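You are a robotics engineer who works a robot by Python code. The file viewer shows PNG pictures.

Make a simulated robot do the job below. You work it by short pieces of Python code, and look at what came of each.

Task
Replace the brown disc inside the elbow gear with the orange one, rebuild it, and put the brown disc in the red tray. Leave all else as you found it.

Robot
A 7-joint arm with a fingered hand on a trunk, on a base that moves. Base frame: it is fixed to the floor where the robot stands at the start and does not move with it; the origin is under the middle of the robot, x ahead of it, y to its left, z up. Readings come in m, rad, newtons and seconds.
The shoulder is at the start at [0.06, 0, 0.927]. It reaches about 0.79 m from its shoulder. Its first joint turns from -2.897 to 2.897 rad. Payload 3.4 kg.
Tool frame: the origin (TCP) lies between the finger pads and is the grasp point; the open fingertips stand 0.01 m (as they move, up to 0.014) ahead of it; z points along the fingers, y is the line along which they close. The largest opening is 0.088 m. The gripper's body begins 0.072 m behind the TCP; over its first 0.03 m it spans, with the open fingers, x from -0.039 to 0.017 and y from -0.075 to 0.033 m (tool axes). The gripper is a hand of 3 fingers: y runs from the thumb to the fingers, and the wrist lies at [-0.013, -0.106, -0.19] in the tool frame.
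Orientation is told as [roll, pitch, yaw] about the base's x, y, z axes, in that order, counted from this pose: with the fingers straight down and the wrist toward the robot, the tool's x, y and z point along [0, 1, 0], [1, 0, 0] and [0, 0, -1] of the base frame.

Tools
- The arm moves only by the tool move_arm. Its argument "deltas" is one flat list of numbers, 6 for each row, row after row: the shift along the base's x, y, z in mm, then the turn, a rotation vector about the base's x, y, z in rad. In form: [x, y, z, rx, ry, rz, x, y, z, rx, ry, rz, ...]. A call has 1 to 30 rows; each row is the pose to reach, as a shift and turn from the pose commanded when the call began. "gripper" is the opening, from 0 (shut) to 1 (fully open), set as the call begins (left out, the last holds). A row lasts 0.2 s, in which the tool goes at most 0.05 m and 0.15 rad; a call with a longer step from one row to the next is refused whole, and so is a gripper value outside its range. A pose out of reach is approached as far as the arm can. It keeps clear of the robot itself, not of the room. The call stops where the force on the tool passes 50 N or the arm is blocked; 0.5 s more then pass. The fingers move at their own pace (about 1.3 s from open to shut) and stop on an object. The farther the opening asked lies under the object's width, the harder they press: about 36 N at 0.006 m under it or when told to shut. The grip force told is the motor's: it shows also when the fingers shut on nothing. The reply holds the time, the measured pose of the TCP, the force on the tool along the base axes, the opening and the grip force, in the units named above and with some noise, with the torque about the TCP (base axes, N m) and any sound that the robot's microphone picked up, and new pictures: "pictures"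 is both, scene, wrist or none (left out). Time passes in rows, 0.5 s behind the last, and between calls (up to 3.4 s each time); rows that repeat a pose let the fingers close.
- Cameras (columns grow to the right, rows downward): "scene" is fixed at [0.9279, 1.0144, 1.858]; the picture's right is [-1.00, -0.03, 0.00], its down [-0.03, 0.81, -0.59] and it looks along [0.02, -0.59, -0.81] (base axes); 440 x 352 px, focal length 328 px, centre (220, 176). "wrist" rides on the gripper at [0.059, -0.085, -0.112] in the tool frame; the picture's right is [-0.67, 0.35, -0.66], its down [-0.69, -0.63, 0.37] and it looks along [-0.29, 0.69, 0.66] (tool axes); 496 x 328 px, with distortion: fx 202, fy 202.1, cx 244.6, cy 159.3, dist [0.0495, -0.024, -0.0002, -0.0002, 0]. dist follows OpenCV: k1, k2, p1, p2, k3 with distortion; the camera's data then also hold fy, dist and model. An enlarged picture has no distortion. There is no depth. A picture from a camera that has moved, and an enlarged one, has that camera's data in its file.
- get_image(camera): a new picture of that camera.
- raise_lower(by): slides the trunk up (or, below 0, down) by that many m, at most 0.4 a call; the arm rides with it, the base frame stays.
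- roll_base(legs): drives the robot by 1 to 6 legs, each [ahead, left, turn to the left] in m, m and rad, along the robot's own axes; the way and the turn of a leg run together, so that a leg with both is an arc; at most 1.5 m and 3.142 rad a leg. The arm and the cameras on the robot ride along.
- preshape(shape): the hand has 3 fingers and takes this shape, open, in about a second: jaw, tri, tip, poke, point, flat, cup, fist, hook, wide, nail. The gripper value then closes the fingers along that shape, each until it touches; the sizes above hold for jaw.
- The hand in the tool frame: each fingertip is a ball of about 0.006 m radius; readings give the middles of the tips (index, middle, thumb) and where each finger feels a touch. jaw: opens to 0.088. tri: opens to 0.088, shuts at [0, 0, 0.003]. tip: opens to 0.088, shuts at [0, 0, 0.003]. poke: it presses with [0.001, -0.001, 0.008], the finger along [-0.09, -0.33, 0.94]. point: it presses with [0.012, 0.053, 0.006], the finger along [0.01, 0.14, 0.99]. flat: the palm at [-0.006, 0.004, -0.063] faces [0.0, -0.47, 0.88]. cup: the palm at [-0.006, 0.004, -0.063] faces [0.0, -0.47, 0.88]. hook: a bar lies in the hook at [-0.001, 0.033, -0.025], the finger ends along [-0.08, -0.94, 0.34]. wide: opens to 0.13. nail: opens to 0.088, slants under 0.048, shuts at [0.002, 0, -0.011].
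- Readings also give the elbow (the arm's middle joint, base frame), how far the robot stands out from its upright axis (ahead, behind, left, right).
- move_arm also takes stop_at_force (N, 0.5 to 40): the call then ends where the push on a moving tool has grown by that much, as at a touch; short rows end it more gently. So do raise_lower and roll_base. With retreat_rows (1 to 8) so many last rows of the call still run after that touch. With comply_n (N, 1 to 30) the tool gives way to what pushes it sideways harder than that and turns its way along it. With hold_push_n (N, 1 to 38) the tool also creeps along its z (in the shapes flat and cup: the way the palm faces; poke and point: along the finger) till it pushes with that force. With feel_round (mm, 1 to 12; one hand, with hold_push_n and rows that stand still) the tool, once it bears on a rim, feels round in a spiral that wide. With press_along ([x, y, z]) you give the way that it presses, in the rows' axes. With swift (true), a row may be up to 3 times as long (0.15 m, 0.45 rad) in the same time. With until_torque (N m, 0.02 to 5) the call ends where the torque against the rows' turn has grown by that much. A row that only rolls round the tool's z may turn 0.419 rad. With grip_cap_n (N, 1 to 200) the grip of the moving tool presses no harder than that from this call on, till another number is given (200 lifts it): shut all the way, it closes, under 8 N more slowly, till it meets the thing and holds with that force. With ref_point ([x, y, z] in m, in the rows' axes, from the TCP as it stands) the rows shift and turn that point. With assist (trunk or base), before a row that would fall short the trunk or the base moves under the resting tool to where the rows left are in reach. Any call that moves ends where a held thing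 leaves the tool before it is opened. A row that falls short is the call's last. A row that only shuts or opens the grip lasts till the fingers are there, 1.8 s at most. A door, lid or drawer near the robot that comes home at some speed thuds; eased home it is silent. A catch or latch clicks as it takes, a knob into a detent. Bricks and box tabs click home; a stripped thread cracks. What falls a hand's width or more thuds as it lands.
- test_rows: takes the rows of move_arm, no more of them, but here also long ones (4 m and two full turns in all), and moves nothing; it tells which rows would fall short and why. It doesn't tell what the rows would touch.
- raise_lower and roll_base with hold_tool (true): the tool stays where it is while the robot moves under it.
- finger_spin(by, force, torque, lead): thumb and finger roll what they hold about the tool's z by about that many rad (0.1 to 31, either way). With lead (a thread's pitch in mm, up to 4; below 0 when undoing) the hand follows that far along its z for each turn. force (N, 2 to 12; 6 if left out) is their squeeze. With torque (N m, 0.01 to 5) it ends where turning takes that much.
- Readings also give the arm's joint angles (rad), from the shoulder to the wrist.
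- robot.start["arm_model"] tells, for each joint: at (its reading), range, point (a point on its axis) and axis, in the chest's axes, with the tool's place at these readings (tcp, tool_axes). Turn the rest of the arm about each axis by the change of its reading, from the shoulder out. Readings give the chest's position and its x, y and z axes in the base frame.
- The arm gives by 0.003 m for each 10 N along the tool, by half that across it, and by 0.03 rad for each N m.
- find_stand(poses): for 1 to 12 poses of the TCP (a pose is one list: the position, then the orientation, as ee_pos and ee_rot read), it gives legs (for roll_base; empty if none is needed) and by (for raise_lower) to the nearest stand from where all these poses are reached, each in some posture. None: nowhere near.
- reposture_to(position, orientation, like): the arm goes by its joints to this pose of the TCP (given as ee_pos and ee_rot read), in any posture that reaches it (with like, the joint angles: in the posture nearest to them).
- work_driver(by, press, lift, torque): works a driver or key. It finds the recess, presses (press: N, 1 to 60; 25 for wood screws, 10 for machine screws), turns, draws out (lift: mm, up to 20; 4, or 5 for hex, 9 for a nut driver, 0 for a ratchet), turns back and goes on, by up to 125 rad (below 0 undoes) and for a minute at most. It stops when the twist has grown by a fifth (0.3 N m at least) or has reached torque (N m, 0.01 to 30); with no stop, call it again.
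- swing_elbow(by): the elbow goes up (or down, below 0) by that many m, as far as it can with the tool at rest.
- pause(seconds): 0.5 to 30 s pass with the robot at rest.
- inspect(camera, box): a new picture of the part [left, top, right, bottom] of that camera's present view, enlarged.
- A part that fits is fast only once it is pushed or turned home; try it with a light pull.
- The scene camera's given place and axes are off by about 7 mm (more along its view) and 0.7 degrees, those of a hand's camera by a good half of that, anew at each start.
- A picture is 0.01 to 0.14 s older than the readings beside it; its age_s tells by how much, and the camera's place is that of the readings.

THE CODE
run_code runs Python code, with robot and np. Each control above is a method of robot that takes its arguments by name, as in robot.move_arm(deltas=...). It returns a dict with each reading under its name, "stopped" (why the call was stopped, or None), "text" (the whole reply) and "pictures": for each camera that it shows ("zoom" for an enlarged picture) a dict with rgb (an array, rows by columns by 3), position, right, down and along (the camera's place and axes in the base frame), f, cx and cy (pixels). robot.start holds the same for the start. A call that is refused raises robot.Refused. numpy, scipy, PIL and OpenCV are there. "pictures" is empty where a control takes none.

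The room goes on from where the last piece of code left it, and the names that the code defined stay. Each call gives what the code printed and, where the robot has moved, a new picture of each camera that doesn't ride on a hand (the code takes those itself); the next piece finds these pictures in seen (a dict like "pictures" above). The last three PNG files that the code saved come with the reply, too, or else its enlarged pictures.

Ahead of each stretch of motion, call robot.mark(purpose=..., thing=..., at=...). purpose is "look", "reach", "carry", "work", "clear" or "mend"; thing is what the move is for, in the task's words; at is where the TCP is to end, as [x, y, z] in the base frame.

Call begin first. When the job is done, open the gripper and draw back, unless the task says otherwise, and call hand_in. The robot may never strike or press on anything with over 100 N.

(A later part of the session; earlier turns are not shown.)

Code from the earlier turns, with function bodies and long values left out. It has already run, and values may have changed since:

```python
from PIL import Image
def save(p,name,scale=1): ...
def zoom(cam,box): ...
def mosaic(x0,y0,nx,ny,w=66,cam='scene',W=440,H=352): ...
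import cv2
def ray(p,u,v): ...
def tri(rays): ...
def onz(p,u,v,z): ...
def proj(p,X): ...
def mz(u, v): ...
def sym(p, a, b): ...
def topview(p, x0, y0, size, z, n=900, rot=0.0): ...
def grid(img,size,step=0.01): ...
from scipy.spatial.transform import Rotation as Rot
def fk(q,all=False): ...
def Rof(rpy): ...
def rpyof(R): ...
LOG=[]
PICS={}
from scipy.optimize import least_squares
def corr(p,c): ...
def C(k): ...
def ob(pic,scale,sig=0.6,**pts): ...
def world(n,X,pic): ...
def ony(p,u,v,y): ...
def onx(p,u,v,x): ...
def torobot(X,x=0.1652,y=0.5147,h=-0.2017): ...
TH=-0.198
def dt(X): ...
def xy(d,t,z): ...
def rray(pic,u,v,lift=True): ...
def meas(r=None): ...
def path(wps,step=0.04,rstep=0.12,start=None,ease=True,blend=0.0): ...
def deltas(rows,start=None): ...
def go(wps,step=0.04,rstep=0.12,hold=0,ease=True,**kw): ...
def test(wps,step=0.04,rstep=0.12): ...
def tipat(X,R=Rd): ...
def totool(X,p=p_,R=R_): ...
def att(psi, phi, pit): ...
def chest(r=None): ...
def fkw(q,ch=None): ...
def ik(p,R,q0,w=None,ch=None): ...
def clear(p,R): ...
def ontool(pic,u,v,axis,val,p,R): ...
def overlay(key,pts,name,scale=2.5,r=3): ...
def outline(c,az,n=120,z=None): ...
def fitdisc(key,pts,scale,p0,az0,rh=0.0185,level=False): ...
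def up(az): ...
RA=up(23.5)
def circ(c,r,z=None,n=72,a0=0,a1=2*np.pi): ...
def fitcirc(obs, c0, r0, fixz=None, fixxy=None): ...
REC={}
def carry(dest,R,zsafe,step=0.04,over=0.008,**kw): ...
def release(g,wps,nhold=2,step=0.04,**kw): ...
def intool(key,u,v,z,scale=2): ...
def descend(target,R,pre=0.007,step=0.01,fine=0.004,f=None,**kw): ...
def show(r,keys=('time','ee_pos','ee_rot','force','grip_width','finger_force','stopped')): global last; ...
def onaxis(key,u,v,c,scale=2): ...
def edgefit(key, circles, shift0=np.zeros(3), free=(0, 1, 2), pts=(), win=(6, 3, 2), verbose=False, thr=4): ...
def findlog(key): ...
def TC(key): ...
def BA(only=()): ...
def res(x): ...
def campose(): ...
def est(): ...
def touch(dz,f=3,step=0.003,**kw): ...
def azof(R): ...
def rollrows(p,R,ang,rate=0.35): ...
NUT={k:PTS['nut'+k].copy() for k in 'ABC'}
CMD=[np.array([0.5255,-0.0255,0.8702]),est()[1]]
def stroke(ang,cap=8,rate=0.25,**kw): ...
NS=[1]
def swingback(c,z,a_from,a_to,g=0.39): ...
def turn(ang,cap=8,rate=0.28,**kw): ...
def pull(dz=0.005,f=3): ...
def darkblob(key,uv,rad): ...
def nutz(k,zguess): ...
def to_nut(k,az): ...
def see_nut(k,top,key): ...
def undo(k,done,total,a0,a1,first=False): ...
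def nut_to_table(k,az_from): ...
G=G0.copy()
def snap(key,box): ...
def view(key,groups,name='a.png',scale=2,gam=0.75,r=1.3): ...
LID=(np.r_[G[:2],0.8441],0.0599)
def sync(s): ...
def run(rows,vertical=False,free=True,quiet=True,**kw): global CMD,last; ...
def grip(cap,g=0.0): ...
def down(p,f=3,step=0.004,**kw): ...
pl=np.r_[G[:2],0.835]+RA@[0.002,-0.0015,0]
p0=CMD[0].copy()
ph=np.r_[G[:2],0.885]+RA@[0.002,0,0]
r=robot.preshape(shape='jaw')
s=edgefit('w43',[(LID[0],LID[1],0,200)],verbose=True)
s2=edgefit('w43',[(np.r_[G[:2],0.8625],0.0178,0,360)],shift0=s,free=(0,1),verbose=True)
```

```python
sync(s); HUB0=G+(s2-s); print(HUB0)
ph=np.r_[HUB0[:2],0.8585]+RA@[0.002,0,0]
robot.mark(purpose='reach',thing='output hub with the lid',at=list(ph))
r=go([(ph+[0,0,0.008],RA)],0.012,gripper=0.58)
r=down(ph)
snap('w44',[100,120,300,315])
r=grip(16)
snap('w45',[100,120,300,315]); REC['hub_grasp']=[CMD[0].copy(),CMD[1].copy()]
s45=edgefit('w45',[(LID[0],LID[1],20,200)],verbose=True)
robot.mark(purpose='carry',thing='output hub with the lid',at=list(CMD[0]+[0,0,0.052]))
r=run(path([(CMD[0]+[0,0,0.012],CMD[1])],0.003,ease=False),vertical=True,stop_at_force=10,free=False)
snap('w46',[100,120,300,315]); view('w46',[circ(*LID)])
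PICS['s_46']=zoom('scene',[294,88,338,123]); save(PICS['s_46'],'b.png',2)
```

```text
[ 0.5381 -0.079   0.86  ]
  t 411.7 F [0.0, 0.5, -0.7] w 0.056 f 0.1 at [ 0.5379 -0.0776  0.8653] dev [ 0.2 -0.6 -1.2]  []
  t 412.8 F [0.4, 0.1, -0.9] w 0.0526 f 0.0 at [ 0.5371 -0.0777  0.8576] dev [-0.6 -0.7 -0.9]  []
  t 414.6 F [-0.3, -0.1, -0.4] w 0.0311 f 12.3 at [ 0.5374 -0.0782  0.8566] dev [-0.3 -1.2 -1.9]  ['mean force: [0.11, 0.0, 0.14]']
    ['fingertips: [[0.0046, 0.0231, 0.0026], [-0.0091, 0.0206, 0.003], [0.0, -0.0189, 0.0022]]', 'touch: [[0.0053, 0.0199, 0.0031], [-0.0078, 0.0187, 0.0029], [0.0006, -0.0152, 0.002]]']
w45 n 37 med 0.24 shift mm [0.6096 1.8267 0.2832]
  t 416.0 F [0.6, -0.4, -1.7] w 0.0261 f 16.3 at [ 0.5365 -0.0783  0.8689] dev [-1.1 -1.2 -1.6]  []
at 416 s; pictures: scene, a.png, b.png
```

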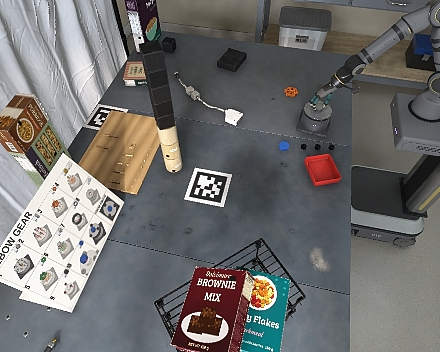

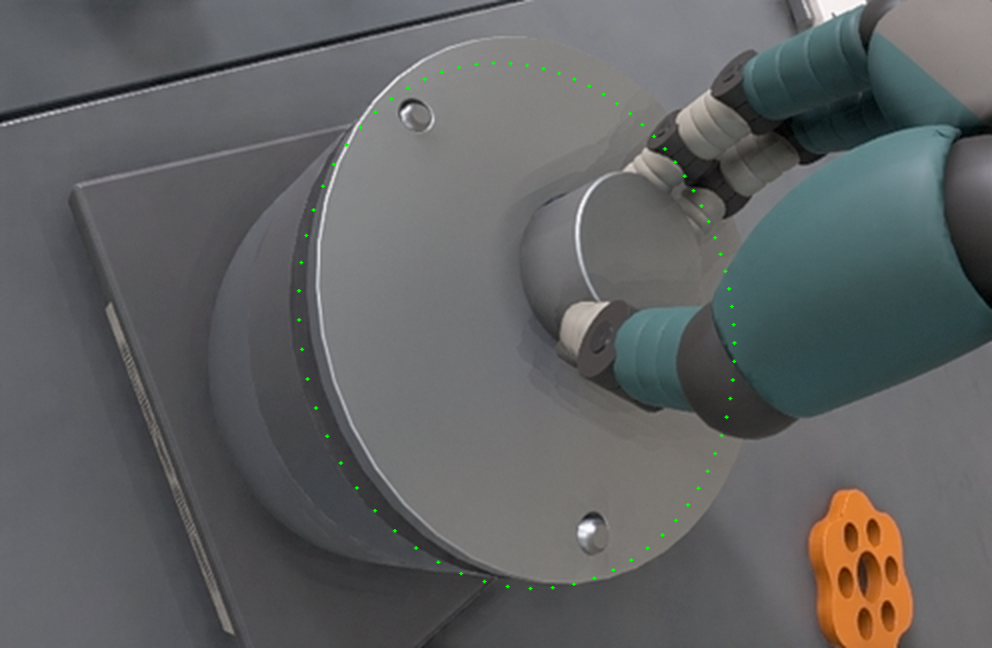

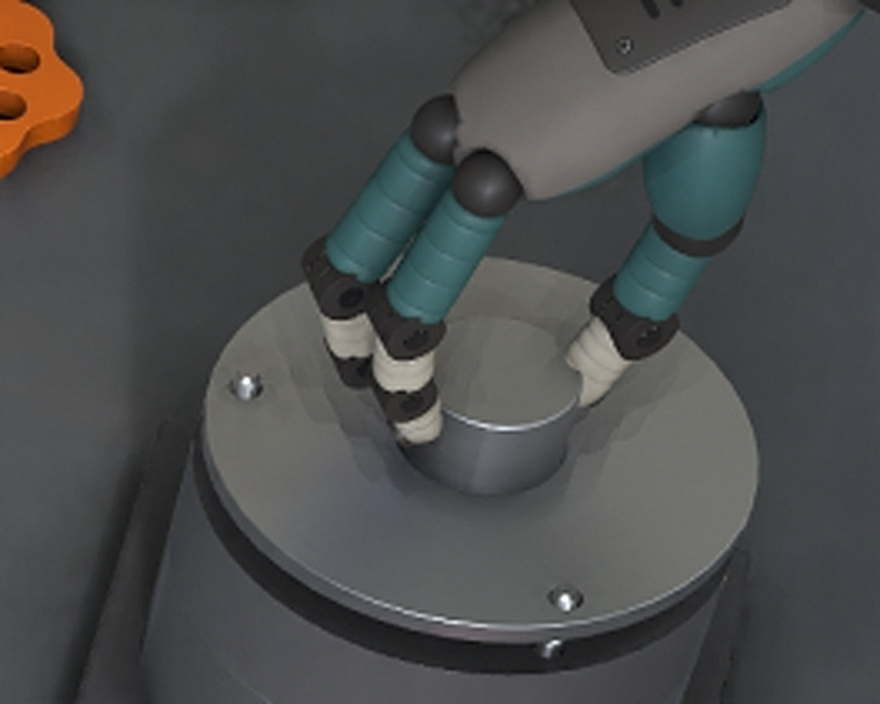

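```python
r=run(path([(CMD[0]+[0,0,0.012],CMD[1])],0.003,ease=False)+path([(CMD[0]+[0,0,0.046],CMD[1])],0.005,start=(CMD[0]+[0,0,0.012],CMD[1]),ease=False),vertical=True,stop_at_force=10,free=False)
snap('w47',[90,120,300,325]); view('w47',[[CMD[0]]])
PICS['s_47']=zoom('scene',[292,80,346,123]); save(PICS['s_47'],'b.png',2)
```

```text
t 418.8 F [-0.3, -0.3, -1.8] w 0.0261 f 16.4 at [ 0.5371 -0.0782  0.9149] dev [-0.6 -1.1 -1.6]  []
at 419 s; pictures: scene, a.png, b.png
```

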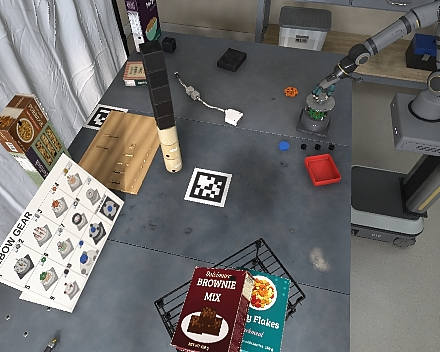

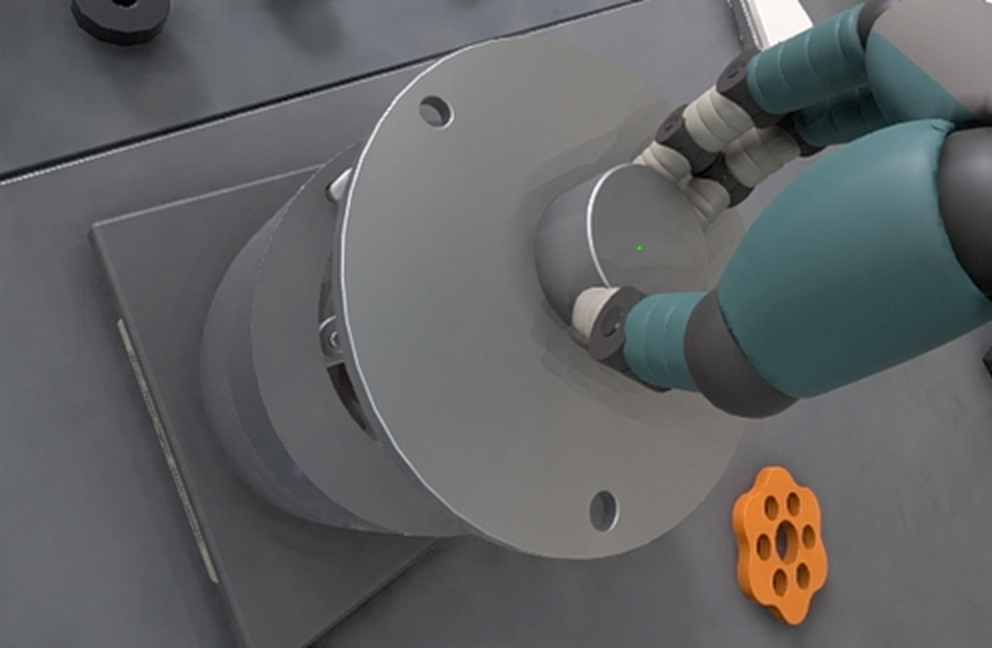

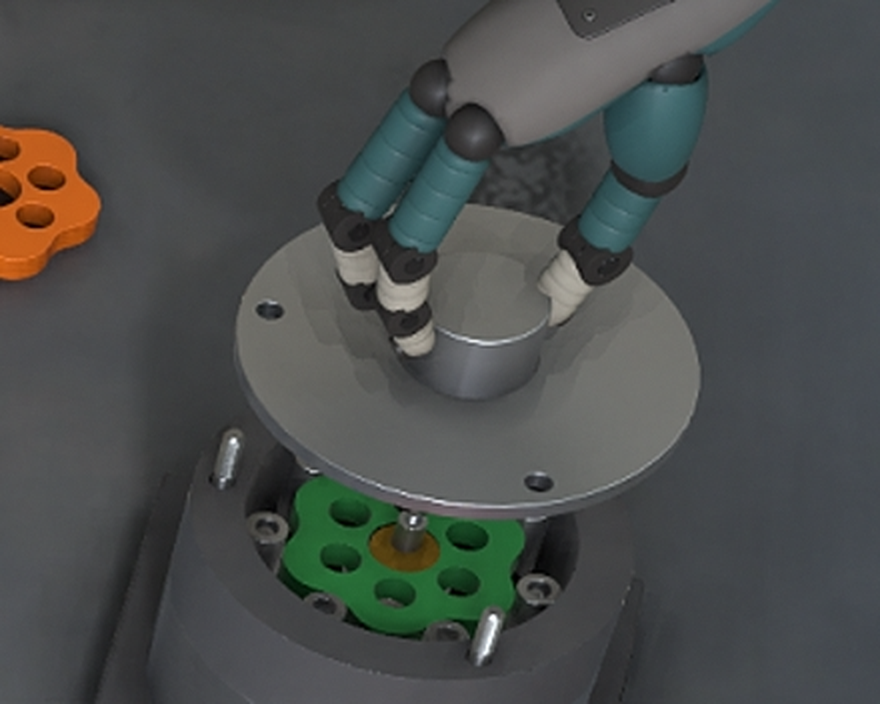

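```python
dest=xy(0.465,-0.325,0.812)
robot.mark(purpose='carry',thing='output hub with the lid',at=list(dest-[0,0,0.005]))
p0=CMD[0].copy(); u=(dest-p0); u[2]=0; u/=np.linalg.norm(u)
wps=[(p0+u*0.13,RA),(np.r_[(dest-u*0.06)[:2],0.885],RA),(np.r_[(dest-u*0.008)[:2],0.845],RA),(dest+[0,0,0.008],RA)]
t=test(wps,0.028)
if 'fall' not in t['text']:
    r=go(wps,0.028); print(r['joint angles'])
    uv=proj(C('s0'),CMD[0]-[0,0,0.02])[0]; PICS['s_48']=zoom('scene',[uv[0]-24,uv[1]-20,uv[0]+24,uv[1]+18]); save(PICS['s_48'],'b.png',2)
    PICS['s_in0']=zoom('scene',[298,96,334,125]); save(PICS['s_in0'],'c.png',2.5)
    r=touch(0.03,step=0.003); REC['hub_table']=[CMD[0].copy(),CMD[1].copy()]
    snap('w48',[90,120,300,325]); view('w48',[[CMD[0]]])
```

```text
16 every row is in reach
fingertips at the last pose, as now bent (base frame): [[0.41, -0.402, 0.815], [0.412, -0.416, 0.815], [0.374, -0.414, 0.816]]
  t 423.0 F [0.0, 0.7, -3.0] w 0.0264 f 16.3 at [ 0.3906 -0.4124  0.8187] dev [-1.4 -2.3 -1.3]  []
[1.717, 1.194, 1.196, 1.667, -0.66, 0.705, -0.925]
  t 425.0 F [-0.5, 0.1, -1.8] w 0.0259 f 15.8 at [ 0.3908 -0.4102  0.8068] dev [-0.8  0.5 17.1] STOP stopped in row 8: the force on the tool changed by as much as was aske []
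at 425 s; pictures: scene, b.png, c.png, a.png
```

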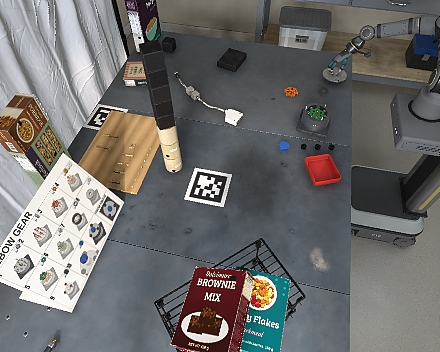

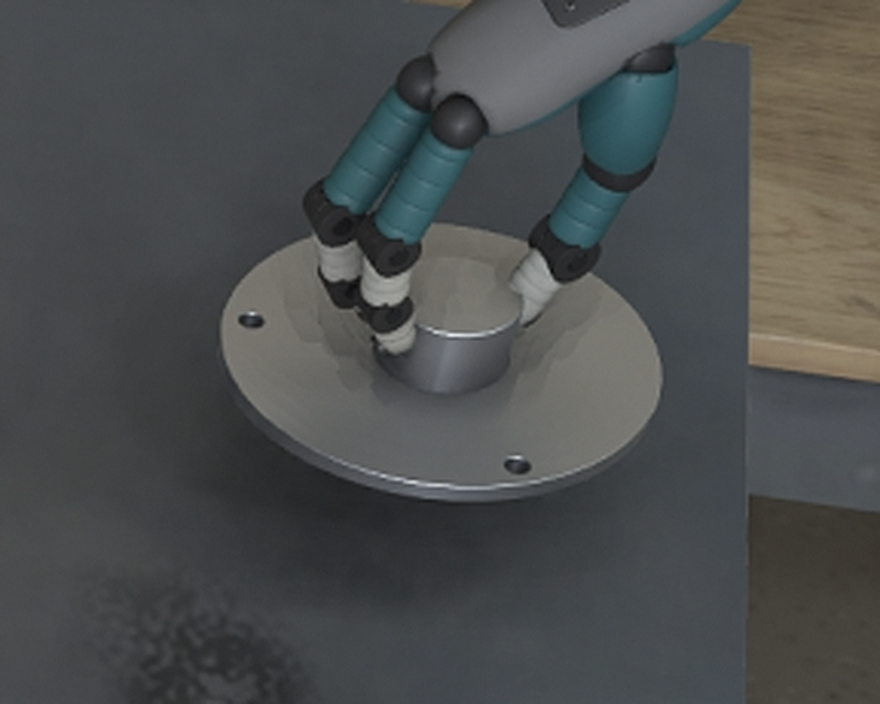

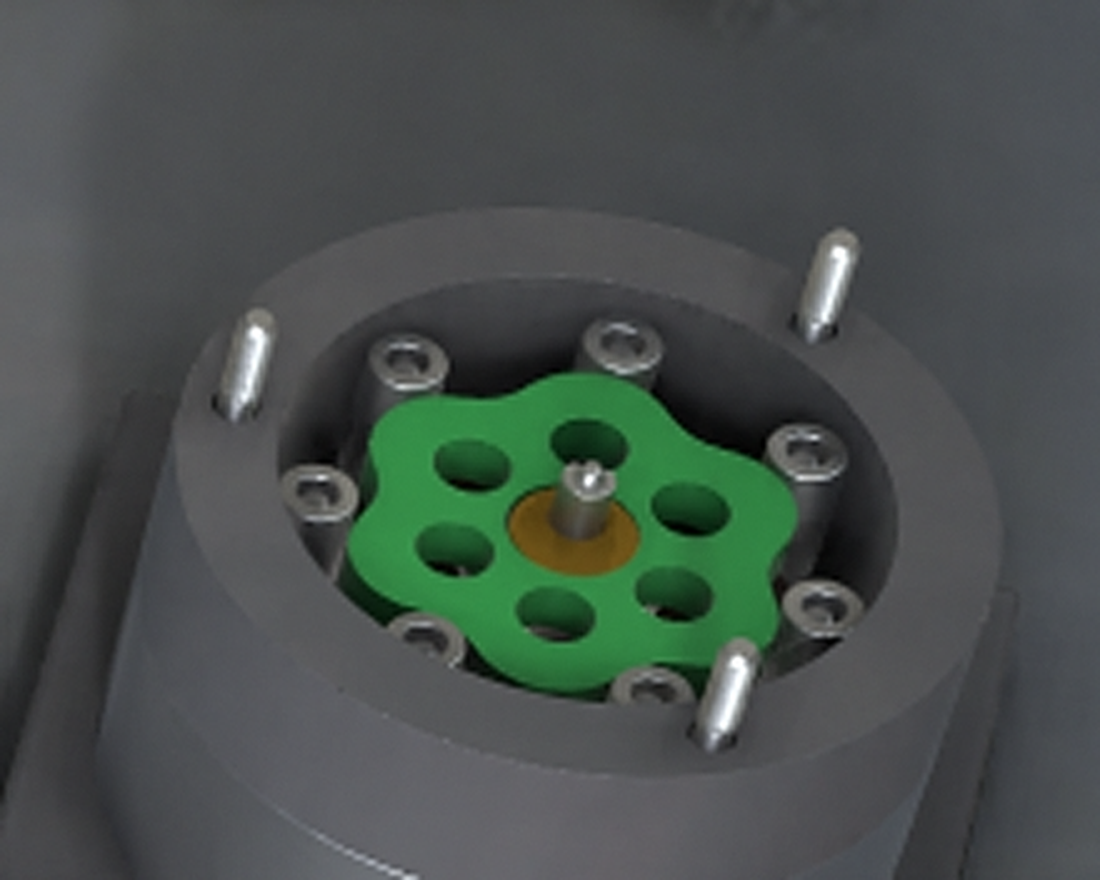

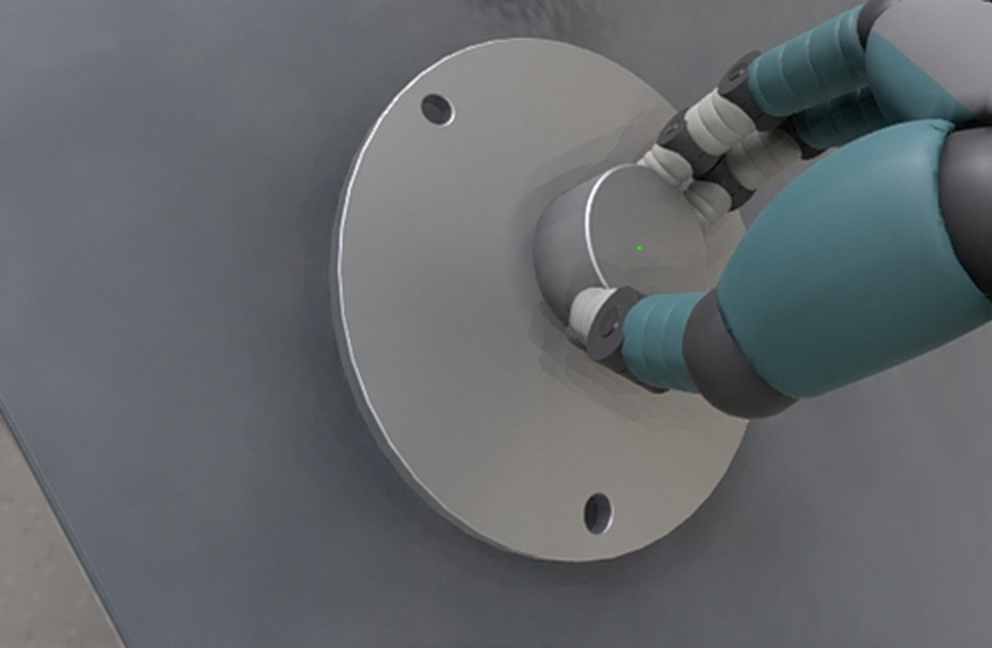

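```python
cam=C('s_in0')
def pol(X,c=None):
    v=dt(np.r_[(X-(G if c is None else c))[:2],0]); return round(np.hypot(v[0],v[1])*1000,1),round(np.degrees(np.arctan2(v[1],v[0]))%360,1)
RP_=[(408,362),(622,346),(808,453),(823,603),(652,690),(427,638),(320,493)]
f_=least_squares(lambda x:np.ravel([onz(cam,u/2.5,v/2.5,x[0])[:2]-G[:2]-x[1]*np.array([np.cos(x[2]-k*2*np.pi/7),np.sin(x[2]-k*2*np.pi/7)]) for k,(u,v) in enumerate(RP_)]),[0.834,0.037,-0.9],x_scale=[.001,.001,.02])
print('rollers z,r,az',f_.x[:2],np.degrees(f_.x[2]-TH),np.abs(f_.fun).max()); print([pol(onz(cam,u/2.5,v/2.5,f_.x[0])) for u,v in RP_])
print('ring inner',fitcirc([('s_in0',2.5,[(540,276),(700,305),(897,520),(860,630),(600,703),(450,678),(278,450),(330,340)])],G-[0,0,.02],0.045,fixxy=G[:2]))
print('ring outer',fitcirc([('s_in0',2.5,[(540,206),(1001,530),(650,773),(450,740),(172,440),(330,250),(920,700)])],G-[0,0,.02],0.06,fixxy=G[:2]))
print('shaft top',onaxis('s_in0',588,478,G,2.5),'shaft at cam',onaxis('s_in0',578,522,G,2.5))
for z in (0.830,0.832):
    print(z,'cam',pol(onz(cam,574/2.5,531/2.5,z)),[pol(onz(cam,u/2.5,v/2.5,z),onz(cam,574/2.5,531/2.5,z)) for u,v in [(472,464),(588,444),(691,509),(674,593),(555,614),(455,549)]])
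Image.fromarray(grid(topview(cam,G[0],G[1],0.14,0.832,n=700,rot=TH),0.14)).save('a.png')
```

```text
rollers z,r,az [0.8339 0.0375] -44.60816391440784 0.0004961676344079104
[(np.float64(37.7), np.float64(315.6)), (np.float64(37.1), np.float64(264.0)), (np.float64(37.6), np.float64(211.8)), (np.float64(37.6), np.float64(162.0)), (np.float64(37.4), np.float64(109.6)), (np.float64(37.4), np.float64(57.7)), (np.float64(37.8), np.float64(7.1))]
ring inner (array([ 0.5387, -0.0787,  0.8382,  0.0454]), np.float64(0.0015164314702998463))
ring outer (array([ 0.5387, -0.0787,  0.839 ,  0.0596]), np.float64(0.0008173649289440754))
shaft top (array([ 0.5388, -0.0788,  0.8403]), np.float64(0.0003023472811054847)) shaft at cam (array([ 0.5386, -0.0787,  0.8317]), np.float64(0.0002067760161670432))
0.83 cam (np.float64(0.2), np.float64(98.1)) [(np.float64(19.1), np.float64(324.9)), (np.float64(19.1), np.float64(267.5)), (np.float64(18.6), np.float64(207.2)), (np.float64(18.0), np.float64(146.8)), (np.float64(18.2), np.float64(85.0)), (np.float64(18.5), np.float64(24.6))]
0.832 cam (np.float64(2.4), np.float64(83.0)) [(np.float64(19.1), np.float64(324.9)), (np.float64(19.1), np.float64(267.5)), (np.float64(18.5), np.float64(207.2)), (np.float64(18.0), np.float64(146.8)), (np.float64(18.2), np.float64(85.0)), (np.float64(18.4), np.float64(24.6))]
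at 425 s; pictures: a.png
```

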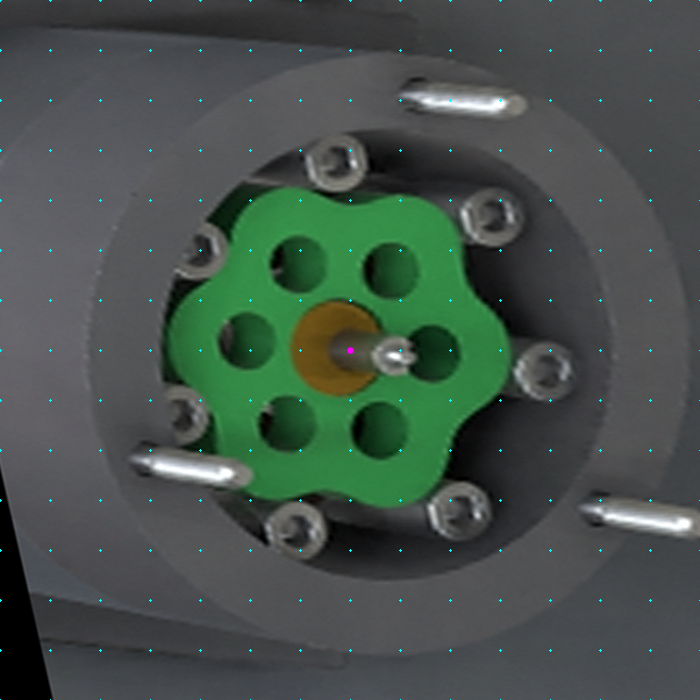

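```python
def gpol(r,az,z): return np.r_[(G+xy(r*np.cos(np.radians(az)),r*np.sin(np.radians(az)),0))[:2],z]
RR_=up(7); pr=gpol(0.0535,187,0.8355)
p0=CMD[0].copy()
robot.mark(purpose='clear',thing='output hub with the lid',at=list(p0+[0,0,0.03]))
release(0.58,[(p0+[0,0,0.028],RA)],nhold=2,step=0.02)
robot.mark(purpose='reach',thing='ring of the elbow gear',at=list(pr))
u=pr-p0; u[2]=0; u/=np.linalg.norm(u)
go([(np.r_[(p0+u*0.05)[:2],0.87],RA),(np.r_[(pr-u*0.07)[:2],0.882],RR_),(np.r_[pr[:2],0.878],RR_)])
r=robot.preshape(shape='tip'); show(r)
r=go([(np.r_[pr[:2],0.868],RR_)],0.005,hold=2,gripper=0.24)
snap('w49',[140,100,330,270])
RING=(np.r_[G[:2],0.839],0.0599); RINGI=(np.r_[G[:2],0.839],0.045)
ROL=[gpol(0.0375,7+k*360/7,0.834) for k in range(7)]
view('w49',[circ(*RING),circ(*RINGI),np.vstack([circ(c,0.006,n=10) for c in ROL]),[np.r_[NUT[k][:2],0.8555] for k in 'ABC']+[np.r_[G[:2],0.8403]]],scale=2.5)
uv=proj(C('s0'),p0-[0,0,0.02])[0]; PICS['s_49']=zoom('scene',[uv[0]-24,uv[1]-20,uv[0]+24,uv[1]+18]); save(PICS['s_49'],'b.png',1.2)
```

```text
t 427.5 F [0.5, 0.2, -0.5] w 0.0511 f 0.1 at [ 0.3904 -0.41    0.832 ] dev [-1.3  0.7 -2.8]  []
  t 431.1 F [0.3, -0.6, 0.6] w 0.0512 f 0.2 at [ 0.4836 -0.0734  0.8762] dev [-1.7  1.2 -1.8]  []
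time: 432.0 | ee_pos: [0.4841, -0.0735, 0.876] | ee_rot: [-0.005, 0.007, -0.073] | force: [-0.6, -0.1, 0.7] | grip_w: 0.0878 | finger: 0.0 | stoppe: None
    ['stops so far: 1, the hardest at 76 N']
  t 433.4 F [-0.1, -1.4, 0.1] w 0.0242 f 8.0 at [ 0.485  -0.0746  0.8664] dev [-0.4  0.  -1.6]  ['mean force: [0.19, -0.03, -0.15]']
at 433 s; pictures: scene, a.png, b.png
```

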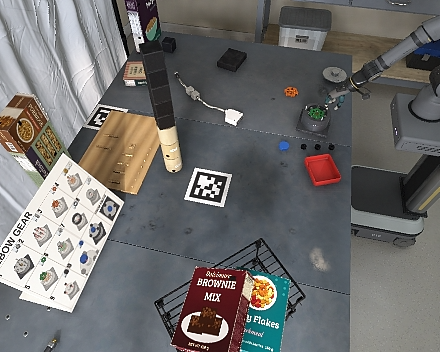

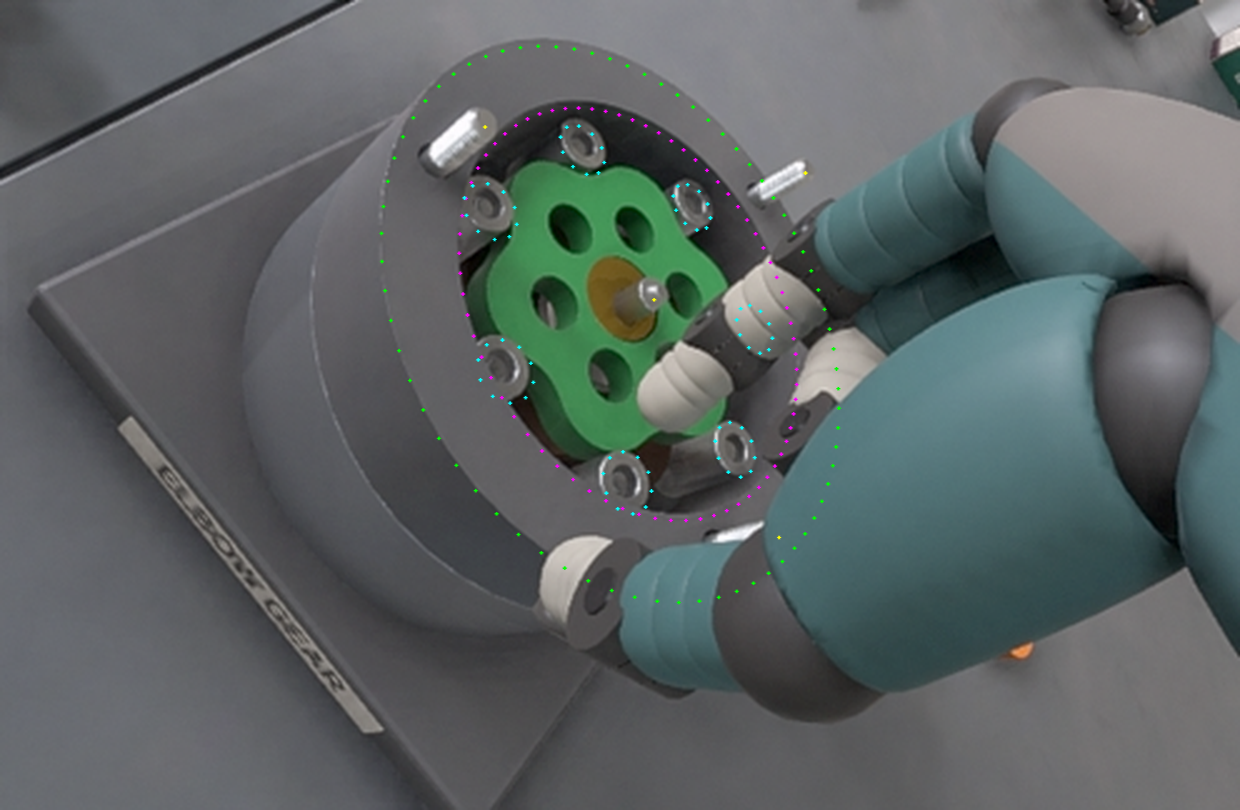

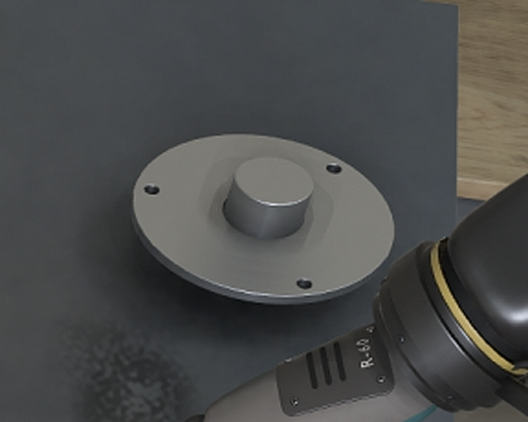

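```python
RING=(np.r_[G[:2],0.8398],0.0599); RINGI=(np.r_[G[:2],0.8398],0.045)
ROLPX=[(691,205),(583,144),(488,205),(502,368),(624,481),(734,449)]
s=edgefit('w49',[(RING[0],RING[1],10,110),(RINGI[0],RINGI[1],10,215)],pts=[(ROL[i],np.array(q)/2.5) for i,q in enumerate(ROLPX)],verbose=True)
print([(proj(C('w49'),ROL[i]+s)[0]*2.5-q).round(1) for i,q in enumerate(ROLPX)])
sync(s)
r=go([(np.r_[pr[:2],0.852],RR_)],0.01); print(r['fingertips'])
r=down(pr)
snap('w50',[140,100,330,270]); view('w50',[circ(*RINGI)],scale=1.5)
if not r['stopped']:
    r=grip(30); r=robot.pause(seconds=0.5); show(r); print(r['fingertips'])
    REC['ring_grasp']=[CMD[0].copy(),CMD[1].copy()]
    snap('w51',[140,100,330,270]); view('w51',[circ(*RINGI)],'b.png',scale=2)
```

```text
w49 n 69 med 0.26 shift mm [-0.2252  1.2117  0.8893]
[array([-0. , -2.2]), array([-2.2,  1. ]), array([0.4, 1.1]), array([ 1.5, -1.3]), array([ 2. , -2.2]), array([ 0.2, -2.9])]
  t 434.4 F [-0.1, -0.2, 0.6] w 0.0233 f 0.1 at [ 0.4844 -0.0731  0.852 ] dev [-0.9  1.5 -0. ]  []
[[-0.0001, 0.0157, 0.003], [-0.0082, -0.0038, -0.0387], [-0.0007, -0.0172, 0.0017]]
  t 435.9 F [0.1, 0.3, -1.1] w 0.0232 f 0.1 at [ 0.4855 -0.0736  0.8357] dev [0.2 1.1 0.2]  []
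  t 438.0 F [-0.7, 1.2, 0.4] w 0.011 f 30.2 at [ 0.4854 -0.0735  0.8353] dev [ 0.   1.2 -0.2]  ['mean force: [-0.09, -0.02, 0.07]']
    ['fingertips: [[0.0013, 0.0115, 0.0027], [-0.0066, -0.003, -0.0473], [-0.0002, -0.0074, 0.0024]]', 'touch: [[0.0014, 0.0098, 0.0028], -, [-0.0004, -0.005, 0.0013]]']
time: 438.5 | ee_pos: [0.4849, -0.0739, 0.8339] | ee_rot: [0.002, 0.0, -0.074] | force: [0.3, 0.7, 0.1] | grip_w: 0.0113 | finger: 29.8 | stoppe: None
    ['mean force: [0.38, 0.24, 0.01]', 'touch: [[0.001, 0.0105, 0.0037], -, [0.0004, -0.0048, 0.002]]', 'stops so far: 1, the hardest at 76 N']
[[0.0013, 0.0115, 0.0027], [-0.0063, -0.0015, -0.0492], [-0.0002, -0.0074, 0.0024]]
at 439 s; pictures: scene, a.png, b.png
```

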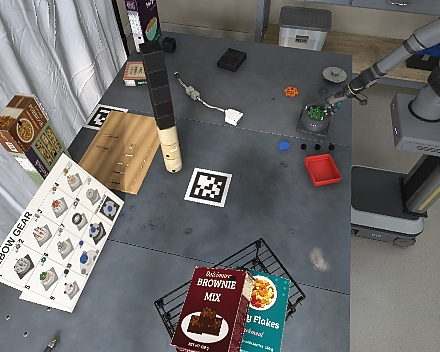

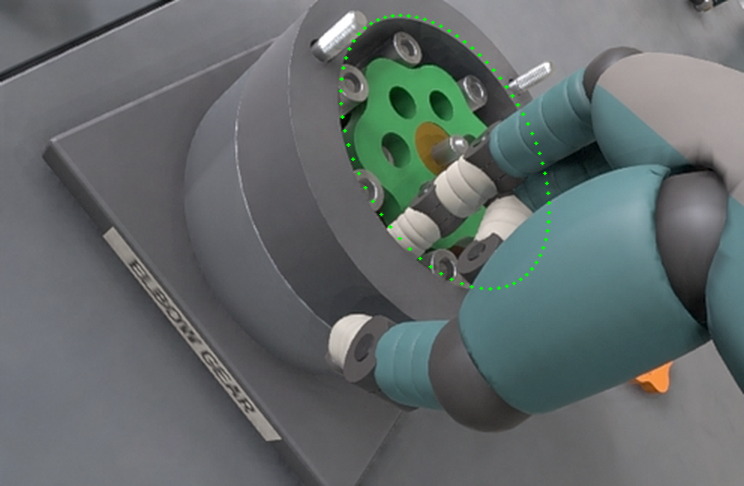

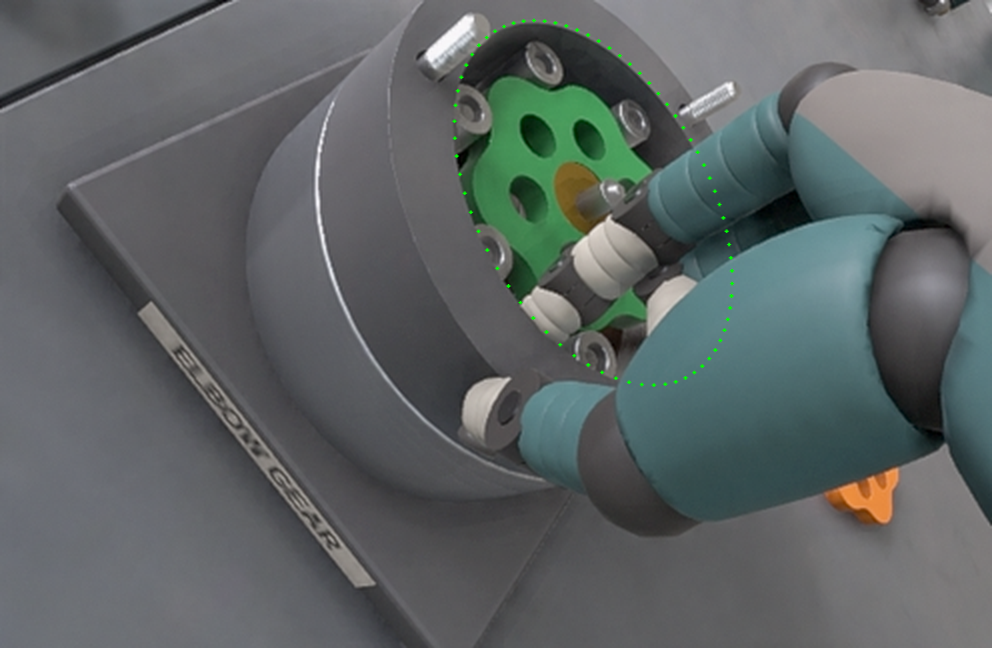

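```python
robot.mark(purpose='carry',thing='ring of the elbow gear',at=list(CMD[0]+[0,0,0.058]))
r=run(path([(CMD[0]+[0,0,0.026],CMD[1])],0.003,ease=False),vertical=True,stop_at_force=10,free=False); print(r['torque'],r['fingertips'])
snap('w52',[140,90,330,260]); dz=CMD[0]-REC['ring_grasp'][0]; view('w52',[circ(*RINGI)+dz,circ(*RING)+dz],'a.png',scale=2)
PICS['s_52']=zoom('scene',[294,88,338,123]); save(PICS['s_52'],'b.png',2)
```

```text
t 440.1 F [-0.8, 2.2, -3.1] w 0.01 f 29.6 at [ 0.4858 -0.0746  0.8416] dev [  0.5   0.1 -19.9] STOP stopped in row 5: the force on the tool changed by as much as was aske []
[0.06, 0.04, 0.02] [[0.0013, 0.0115, 0.0027], [-0.0063, -0.0015, -0.0492], [-0.0002, -0.0074, 0.0024]]
at 440 s; pictures: scene, a.png, b.png
```

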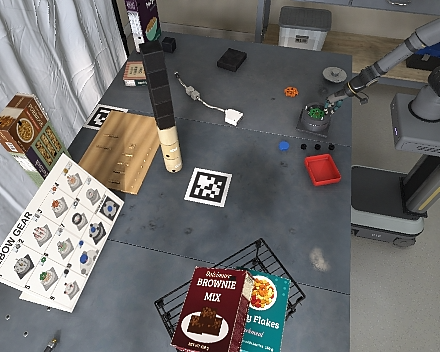

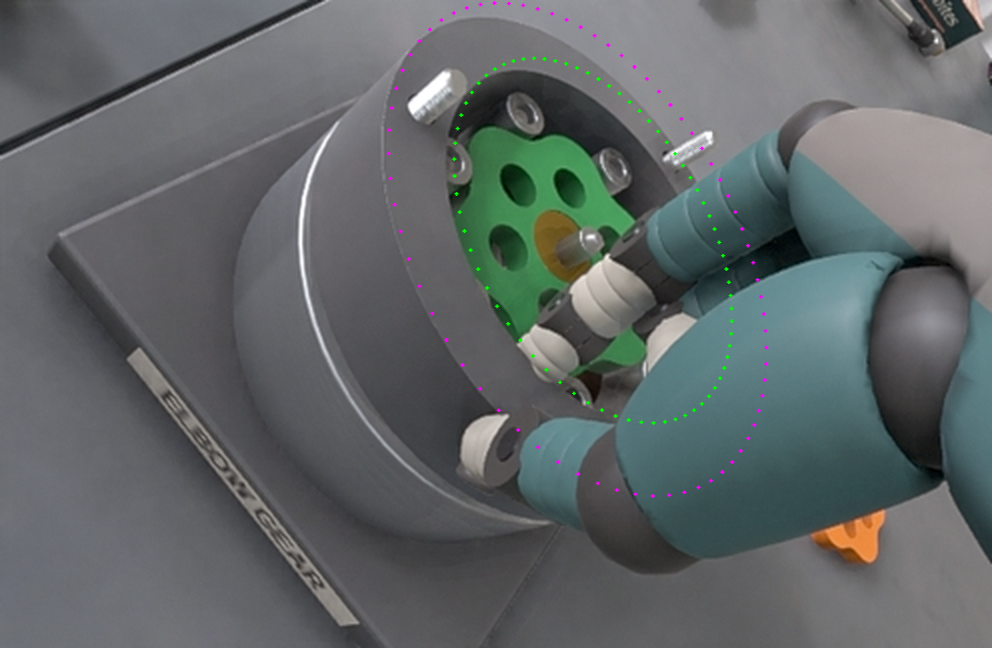

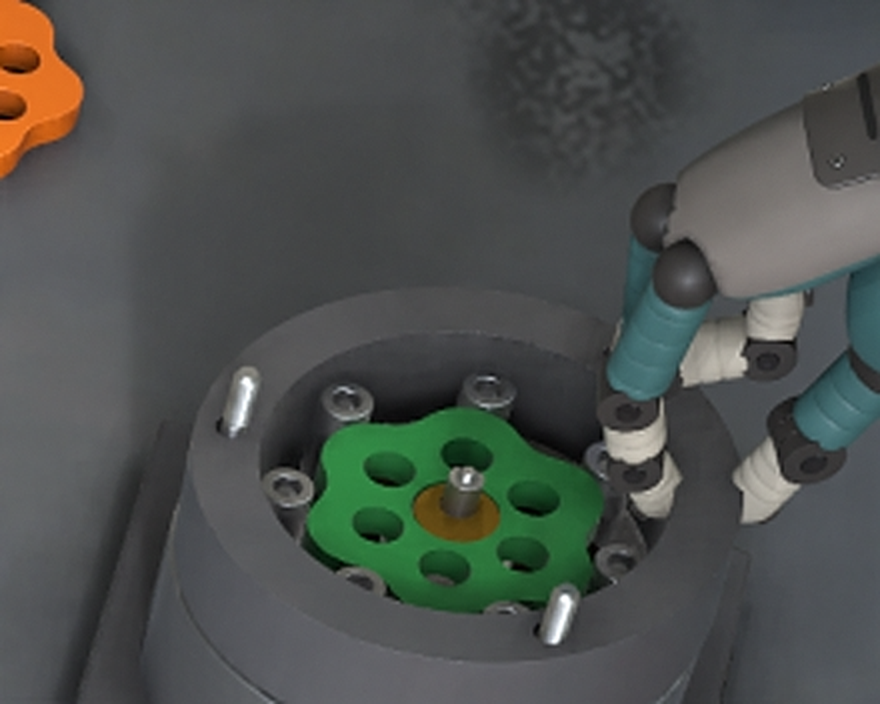

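```python
def posefit(keys,circles,c0,rv0=(0,0,0),free=(0,1,2,3,4),pts=(),win=(8,4,2),thr=3,verbose=True,prior=None):
    # circles in the part's frame: (centre offset xyz, r, a0, a1 [deg, base azimuth], key or None); pose = c + Rot(rv)
    if isinstance(keys,str): keys=[keys]
    x=np.r_[c0,rv0].astype(float); free=list(free); x00=x.copy()
    def W(x,X): return x[:3]+Rot.from_rotvec(x[3:]).apply(X)
    cams={k:C(k) for k in keys}; gs={k:cv2.GaussianBlur(np.asarray(cams[k]['rgb']).astype(np.float32),(0,0),0.8) for k in keys}
    for w in win:
        D={k:[[],[],[]] for k in keys}
        for cc in circles:
            c,r,a0,a1=cc[:4]; key=cc[4] if len(cc)>4 else keys[0]; cam=cams[key]; g=gs[key]
            n_=max(10,int((a1-a0)/4*min(1,r/0.02)))
            X=circ(c,r,n=n_,a0=np.radians(a0),a1=np.radians(a1)); X2=circ(c,r,n=n_,a0=np.radians(a0)+.01,a1=np.radians(a1)+.01)
            uv=proj(cam,W(x,X)); t=proj(cam,W(x,X2))-uv; t/=np.linalg.norm(t,axis=1)[:,None]; n=np.c_[-t[:,1],t[:,0]]
            k=np.arange(-w,w+.01,0.25)
            for i in range(len(X)):
                q=uv[i]+k[:,None]*n[i]-0.5
                if q.min()<1 or q[:,0].max()>g.shape[1]-2 or q[:,1].max()>g.shape[0]-2: continue
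                v=cv2.remap(g,q[:,0].astype(np.float32)[None],q[:,1].astype(np.float32)[None],cv2.INTER_LINEAR)[0]
                gr=np.linalg.norm(v[4:]-v[:-4],axis=1); j=gr.argmax()
                if gr[j]<thr or j==0 or j==len(gr)-1: continue
                D[key][0].append(X[i]);D[key][1].append(uv[i]+k[j+2]*n[i]);D[key][2].append(n[i])
        D={k:[np.array(a) for a in v] for k,v in D.items()}
        def res(y):
            xx=x.copy(); xx[free]=y; out=[]
            for k,(M,T,N) in D.items():
                if len(M): out+=list(((proj(cams[k],W(xx,M))-T)*N).sum(1))
            for pp in pts:
                out+=list(3*(proj(cams[pp[2] if len(pp)>2 else keys[0]],W(xx,np.array(pp[0],float)))[0]-pp[1]))
            if prior is not None: out+=list((xx-x00)/np.array(prior))
            return np.array(out)
        f=least_squares(res,x[free],loss='soft_l1',f_scale=0.5,x_scale=np.array([.001]*3+[.01]*3)[free]); x[free]=f.x
    if verbose: print(keys,'n',len(f.fun),'med',np.median(np.abs(f.fun)).round(2),'c',x[:3],'rv deg',np.degrees(x[3:]).round(2))
    return x
def placed(x,X): return x[:3]+Rot.from_rotvec(x[3:]).apply(np.array(X,float))
O3=np.zeros(3)
xr=posefit('w52',[(O3,0.045,20,175),(O3,0.0599,20,170)],np.r_[G[:2],0.843],rv0=Rot.from_euler('z',TH+np.radians(7)).apply([0,0.045,0]))
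xs=posefit('s_52',[(O3,0.045,0,150),(O3,0.045,240,360),(O3,0.0599,250,400)],np.r_[G[:2],0.843],rv0=xr[3:],win=(4,2,2))
for x in (xr,xs): print(dt(np.r_[np.degrees(x[3:5]),0]))
view('w52',[placed(xr,circ(O3,0.045)),placed(xr,circ(O3,0.0599))],'a.png',scale=1.5)
```

```text
['w52'] n 73 med 0.23 c [ 0.5389 -0.0789  0.8418] rv deg [-0.16  3.04  0.  ]
['s_52'] n 91 med 0.22 c [ 0.5386 -0.0807  0.8404] rv deg [-0.04  3.18  0.  ]
[-0.7565  2.9447  0.    ]
[-0.6631  3.1081  0.    ]
at 440 s; pictures: a.png
```

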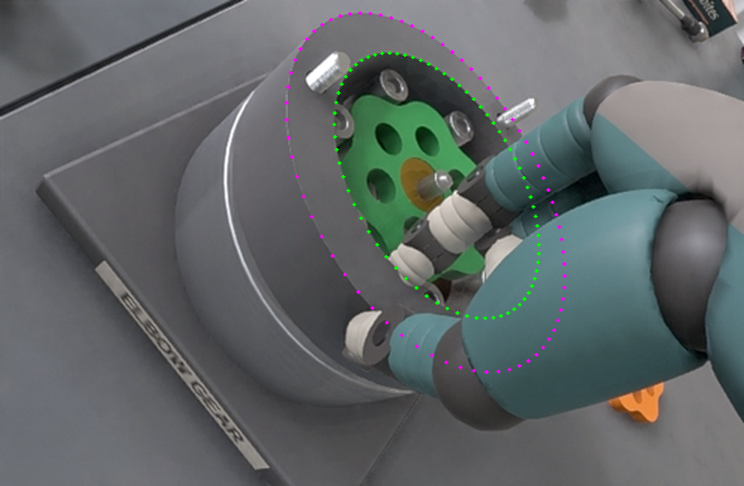

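```python
def about(R_new,pt_tool=(0,0,0.003)):
    pt=np.array(pt_tool); return CMD[0]+CMD[1]@pt-R_new@pt
Rr=att(7,0,5)
robot.mark(purpose='mend',thing='ring of the elbow gear',at=list(CMD[0]))
r=run(path([(about(Rr),Rr)],0.003,0.025,ease=False)+[(about(Rr),Rr)]*3,free=False); print(r['torque'])
snap('w53',[140,80,330,250])
xr=posefit('w53',[(O3,0.045,20,175),(O3,0.0599,20,170)],np.r_[G[:2],0.845],rv0=(0,0,0),win=(10,5,2))
view('w53',[placed(xr,circ(O3,0.045)),placed(xr,circ(O3,0.0599))],'a.png',scale=1.5)
```

```text
t 441.6 F [-1.8, 2.1, -4.0] w 0.0103 f 30.5 at [ 0.4847 -0.0742  0.8413] dev [-0.3  0.4 -0.3]  ['mean force: [-2.34, 1.25, -2.46]']
[0.02, 0.11, 0.03]
['w53'] n 73 med 0.23 c [ 0.5387 -0.0788  0.8422] rv deg [-0.18  2.93  0.  ]
at 442 s; pictures: scene, a.png
```

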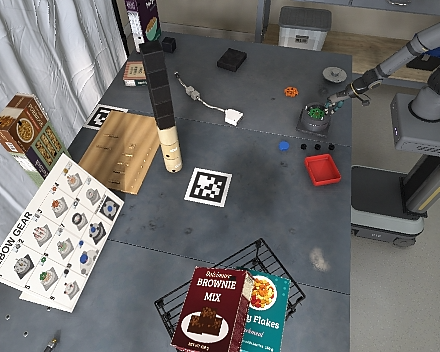

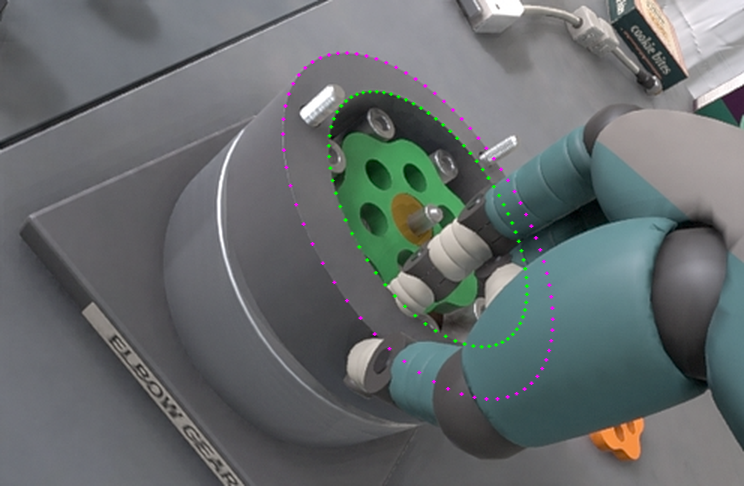

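```python
def ringpose(key,z0,box=[140,60,340,240],rv0=(0,0,0),c=None):
    snap(key,box)
    return posefit(key,[(O3,0.045,20,175),(O3,0.0599,20,170)],np.r_[G[:2] if c is None else c[:2],z0],rv0=rv0,win=(8,4,2))
pit=5
for dp in (4,):
    pit+=dp; Rr=att(7,0,pit); p=about(Rr)+[-0.0004,0.0003,0]
    r=run(path([(p,Rr)],0.003,0.025,ease=False)+[(p,Rr)]*3,free=False); print(r['torque'])
    xr=ringpose('w54',0.8435,rv0=(0,0.025,0))
view('w54',[placed(xr,circ(O3,0.045)),placed(xr,circ(O3,0.0599))],'a.png',scale=1.5)
```

```text
t 442.9 F [-1.0, 1.0, -3.0] w 0.0105 f 30.2 at [ 0.4848 -0.074   0.841 ] dev [ 0.3  0.3 -0.6]  ['mean force: [-1.18, 0.68, -3.34]']
[-0.02, 0.15, 0.06]
['w54'] n 71 med 0.22 c [ 0.5386 -0.0787  0.8427] rv deg [0.31 2.54 0.  ]
at 443 s; pictures: scene, a.png
```

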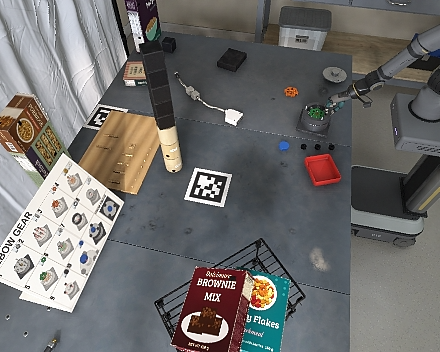

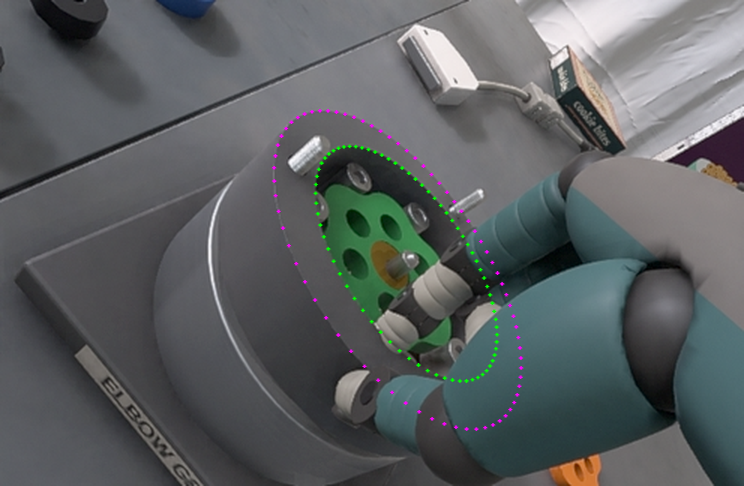

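```python
pit=13; Rr=att(7,0,pit); p=about(Rr)+[-0.0002,0.0001,0]
r=run(path([(p,Rr)],0.003,0.025,ease=False)+[(p,Rr)]*3,free=False); print(r['torque'],r['fingertips'])
xr=ringpose('w55',0.845,rv0=(0,0.01,0))
view('w55',[placed(xr,circ(O3,0.045)),placed(xr,circ(O3,0.0599))],'a.png',scale=1.5)
```

```text
t 444.2 F [1.3, -0.2, -3.6] w 0.0102 f 29.8 at [ 0.4834 -0.0749  0.8414] dev [-0.6 -0.7 -0.1]  ['mean force: [0.42, -0.13, -3.65]']
[0.0, 0.16, 0.04] [[0.0012, 0.0129, 0.0032], [-0.0063, -0.0015, -0.0492], [0.001, -0.0068, 0.0007]]
['w55'] n 71 med 0.2 c [ 0.5393 -0.0786  0.843 ] rv deg [0.08 1.98 0.  ]
at 444 s; pictures: scene, a.png
```

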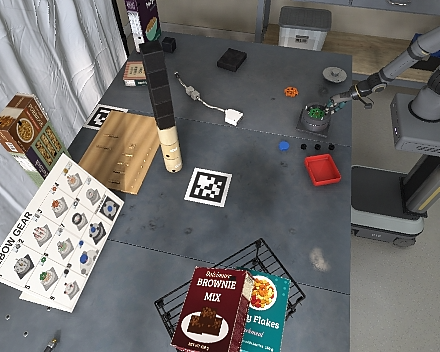

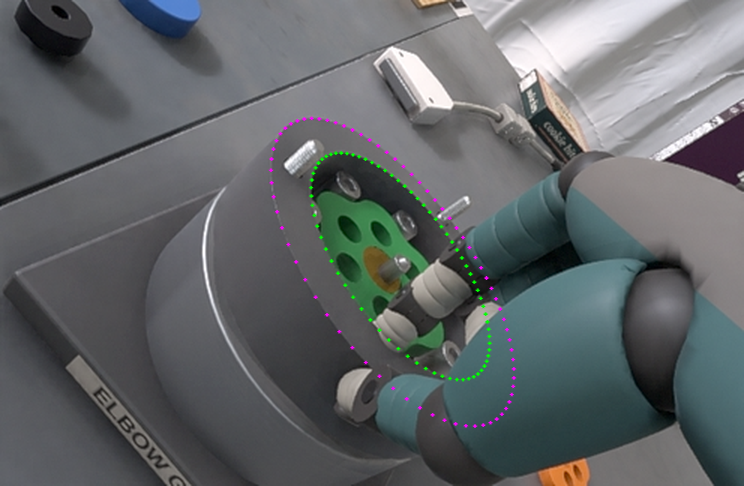

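```python
pit=17; Rr=att(7,0,pit); p=about(Rr)
r=run(path([(p,Rr)],0.003,0.025,ease=False)+[(p,Rr)]*3,free=False); print(r['torque'],r['fingertips'],[l for l in r['text'].split('\n') if l.startswith('touch')])
xr=ringpose('w56',0.8445,rv0=(0,0.015,0))
view('w56',[placed(xr,circ(O3,0.045)),placed(xr,circ(O3,0.0599))],'a.png',scale=1.5)
PICS['s_56']=zoom('scene',[294,88,338,123]); save(PICS['s_56'],'b.png',1.5)
```

```text
t 445.5 F [-0.8, -0.1, -3.5] w 0.0102 f 29.9 at [ 0.484  -0.0738  0.841 ] dev [ 0.1  0.3 -0.5]  ['mean force: [-1.22, -0.59, -3.2]']
[-0.02, 0.22, 0.0] [[0.0012, 0.0129, 0.0032], [-0.0063, -0.0015, -0.0492], [0.001, -0.0068, 0.0007]] ['touch: [[0.0006, 0.0102, 0.0034], -, [0.0007, -0.0048, 0.0029]]']
['w56'] n 74 med 0.19 c [ 0.5375 -0.0788  0.8466] rv deg [-1.38 -1.01  0.  ]
at 446 s; pictures: scene, a.png, b.png
```

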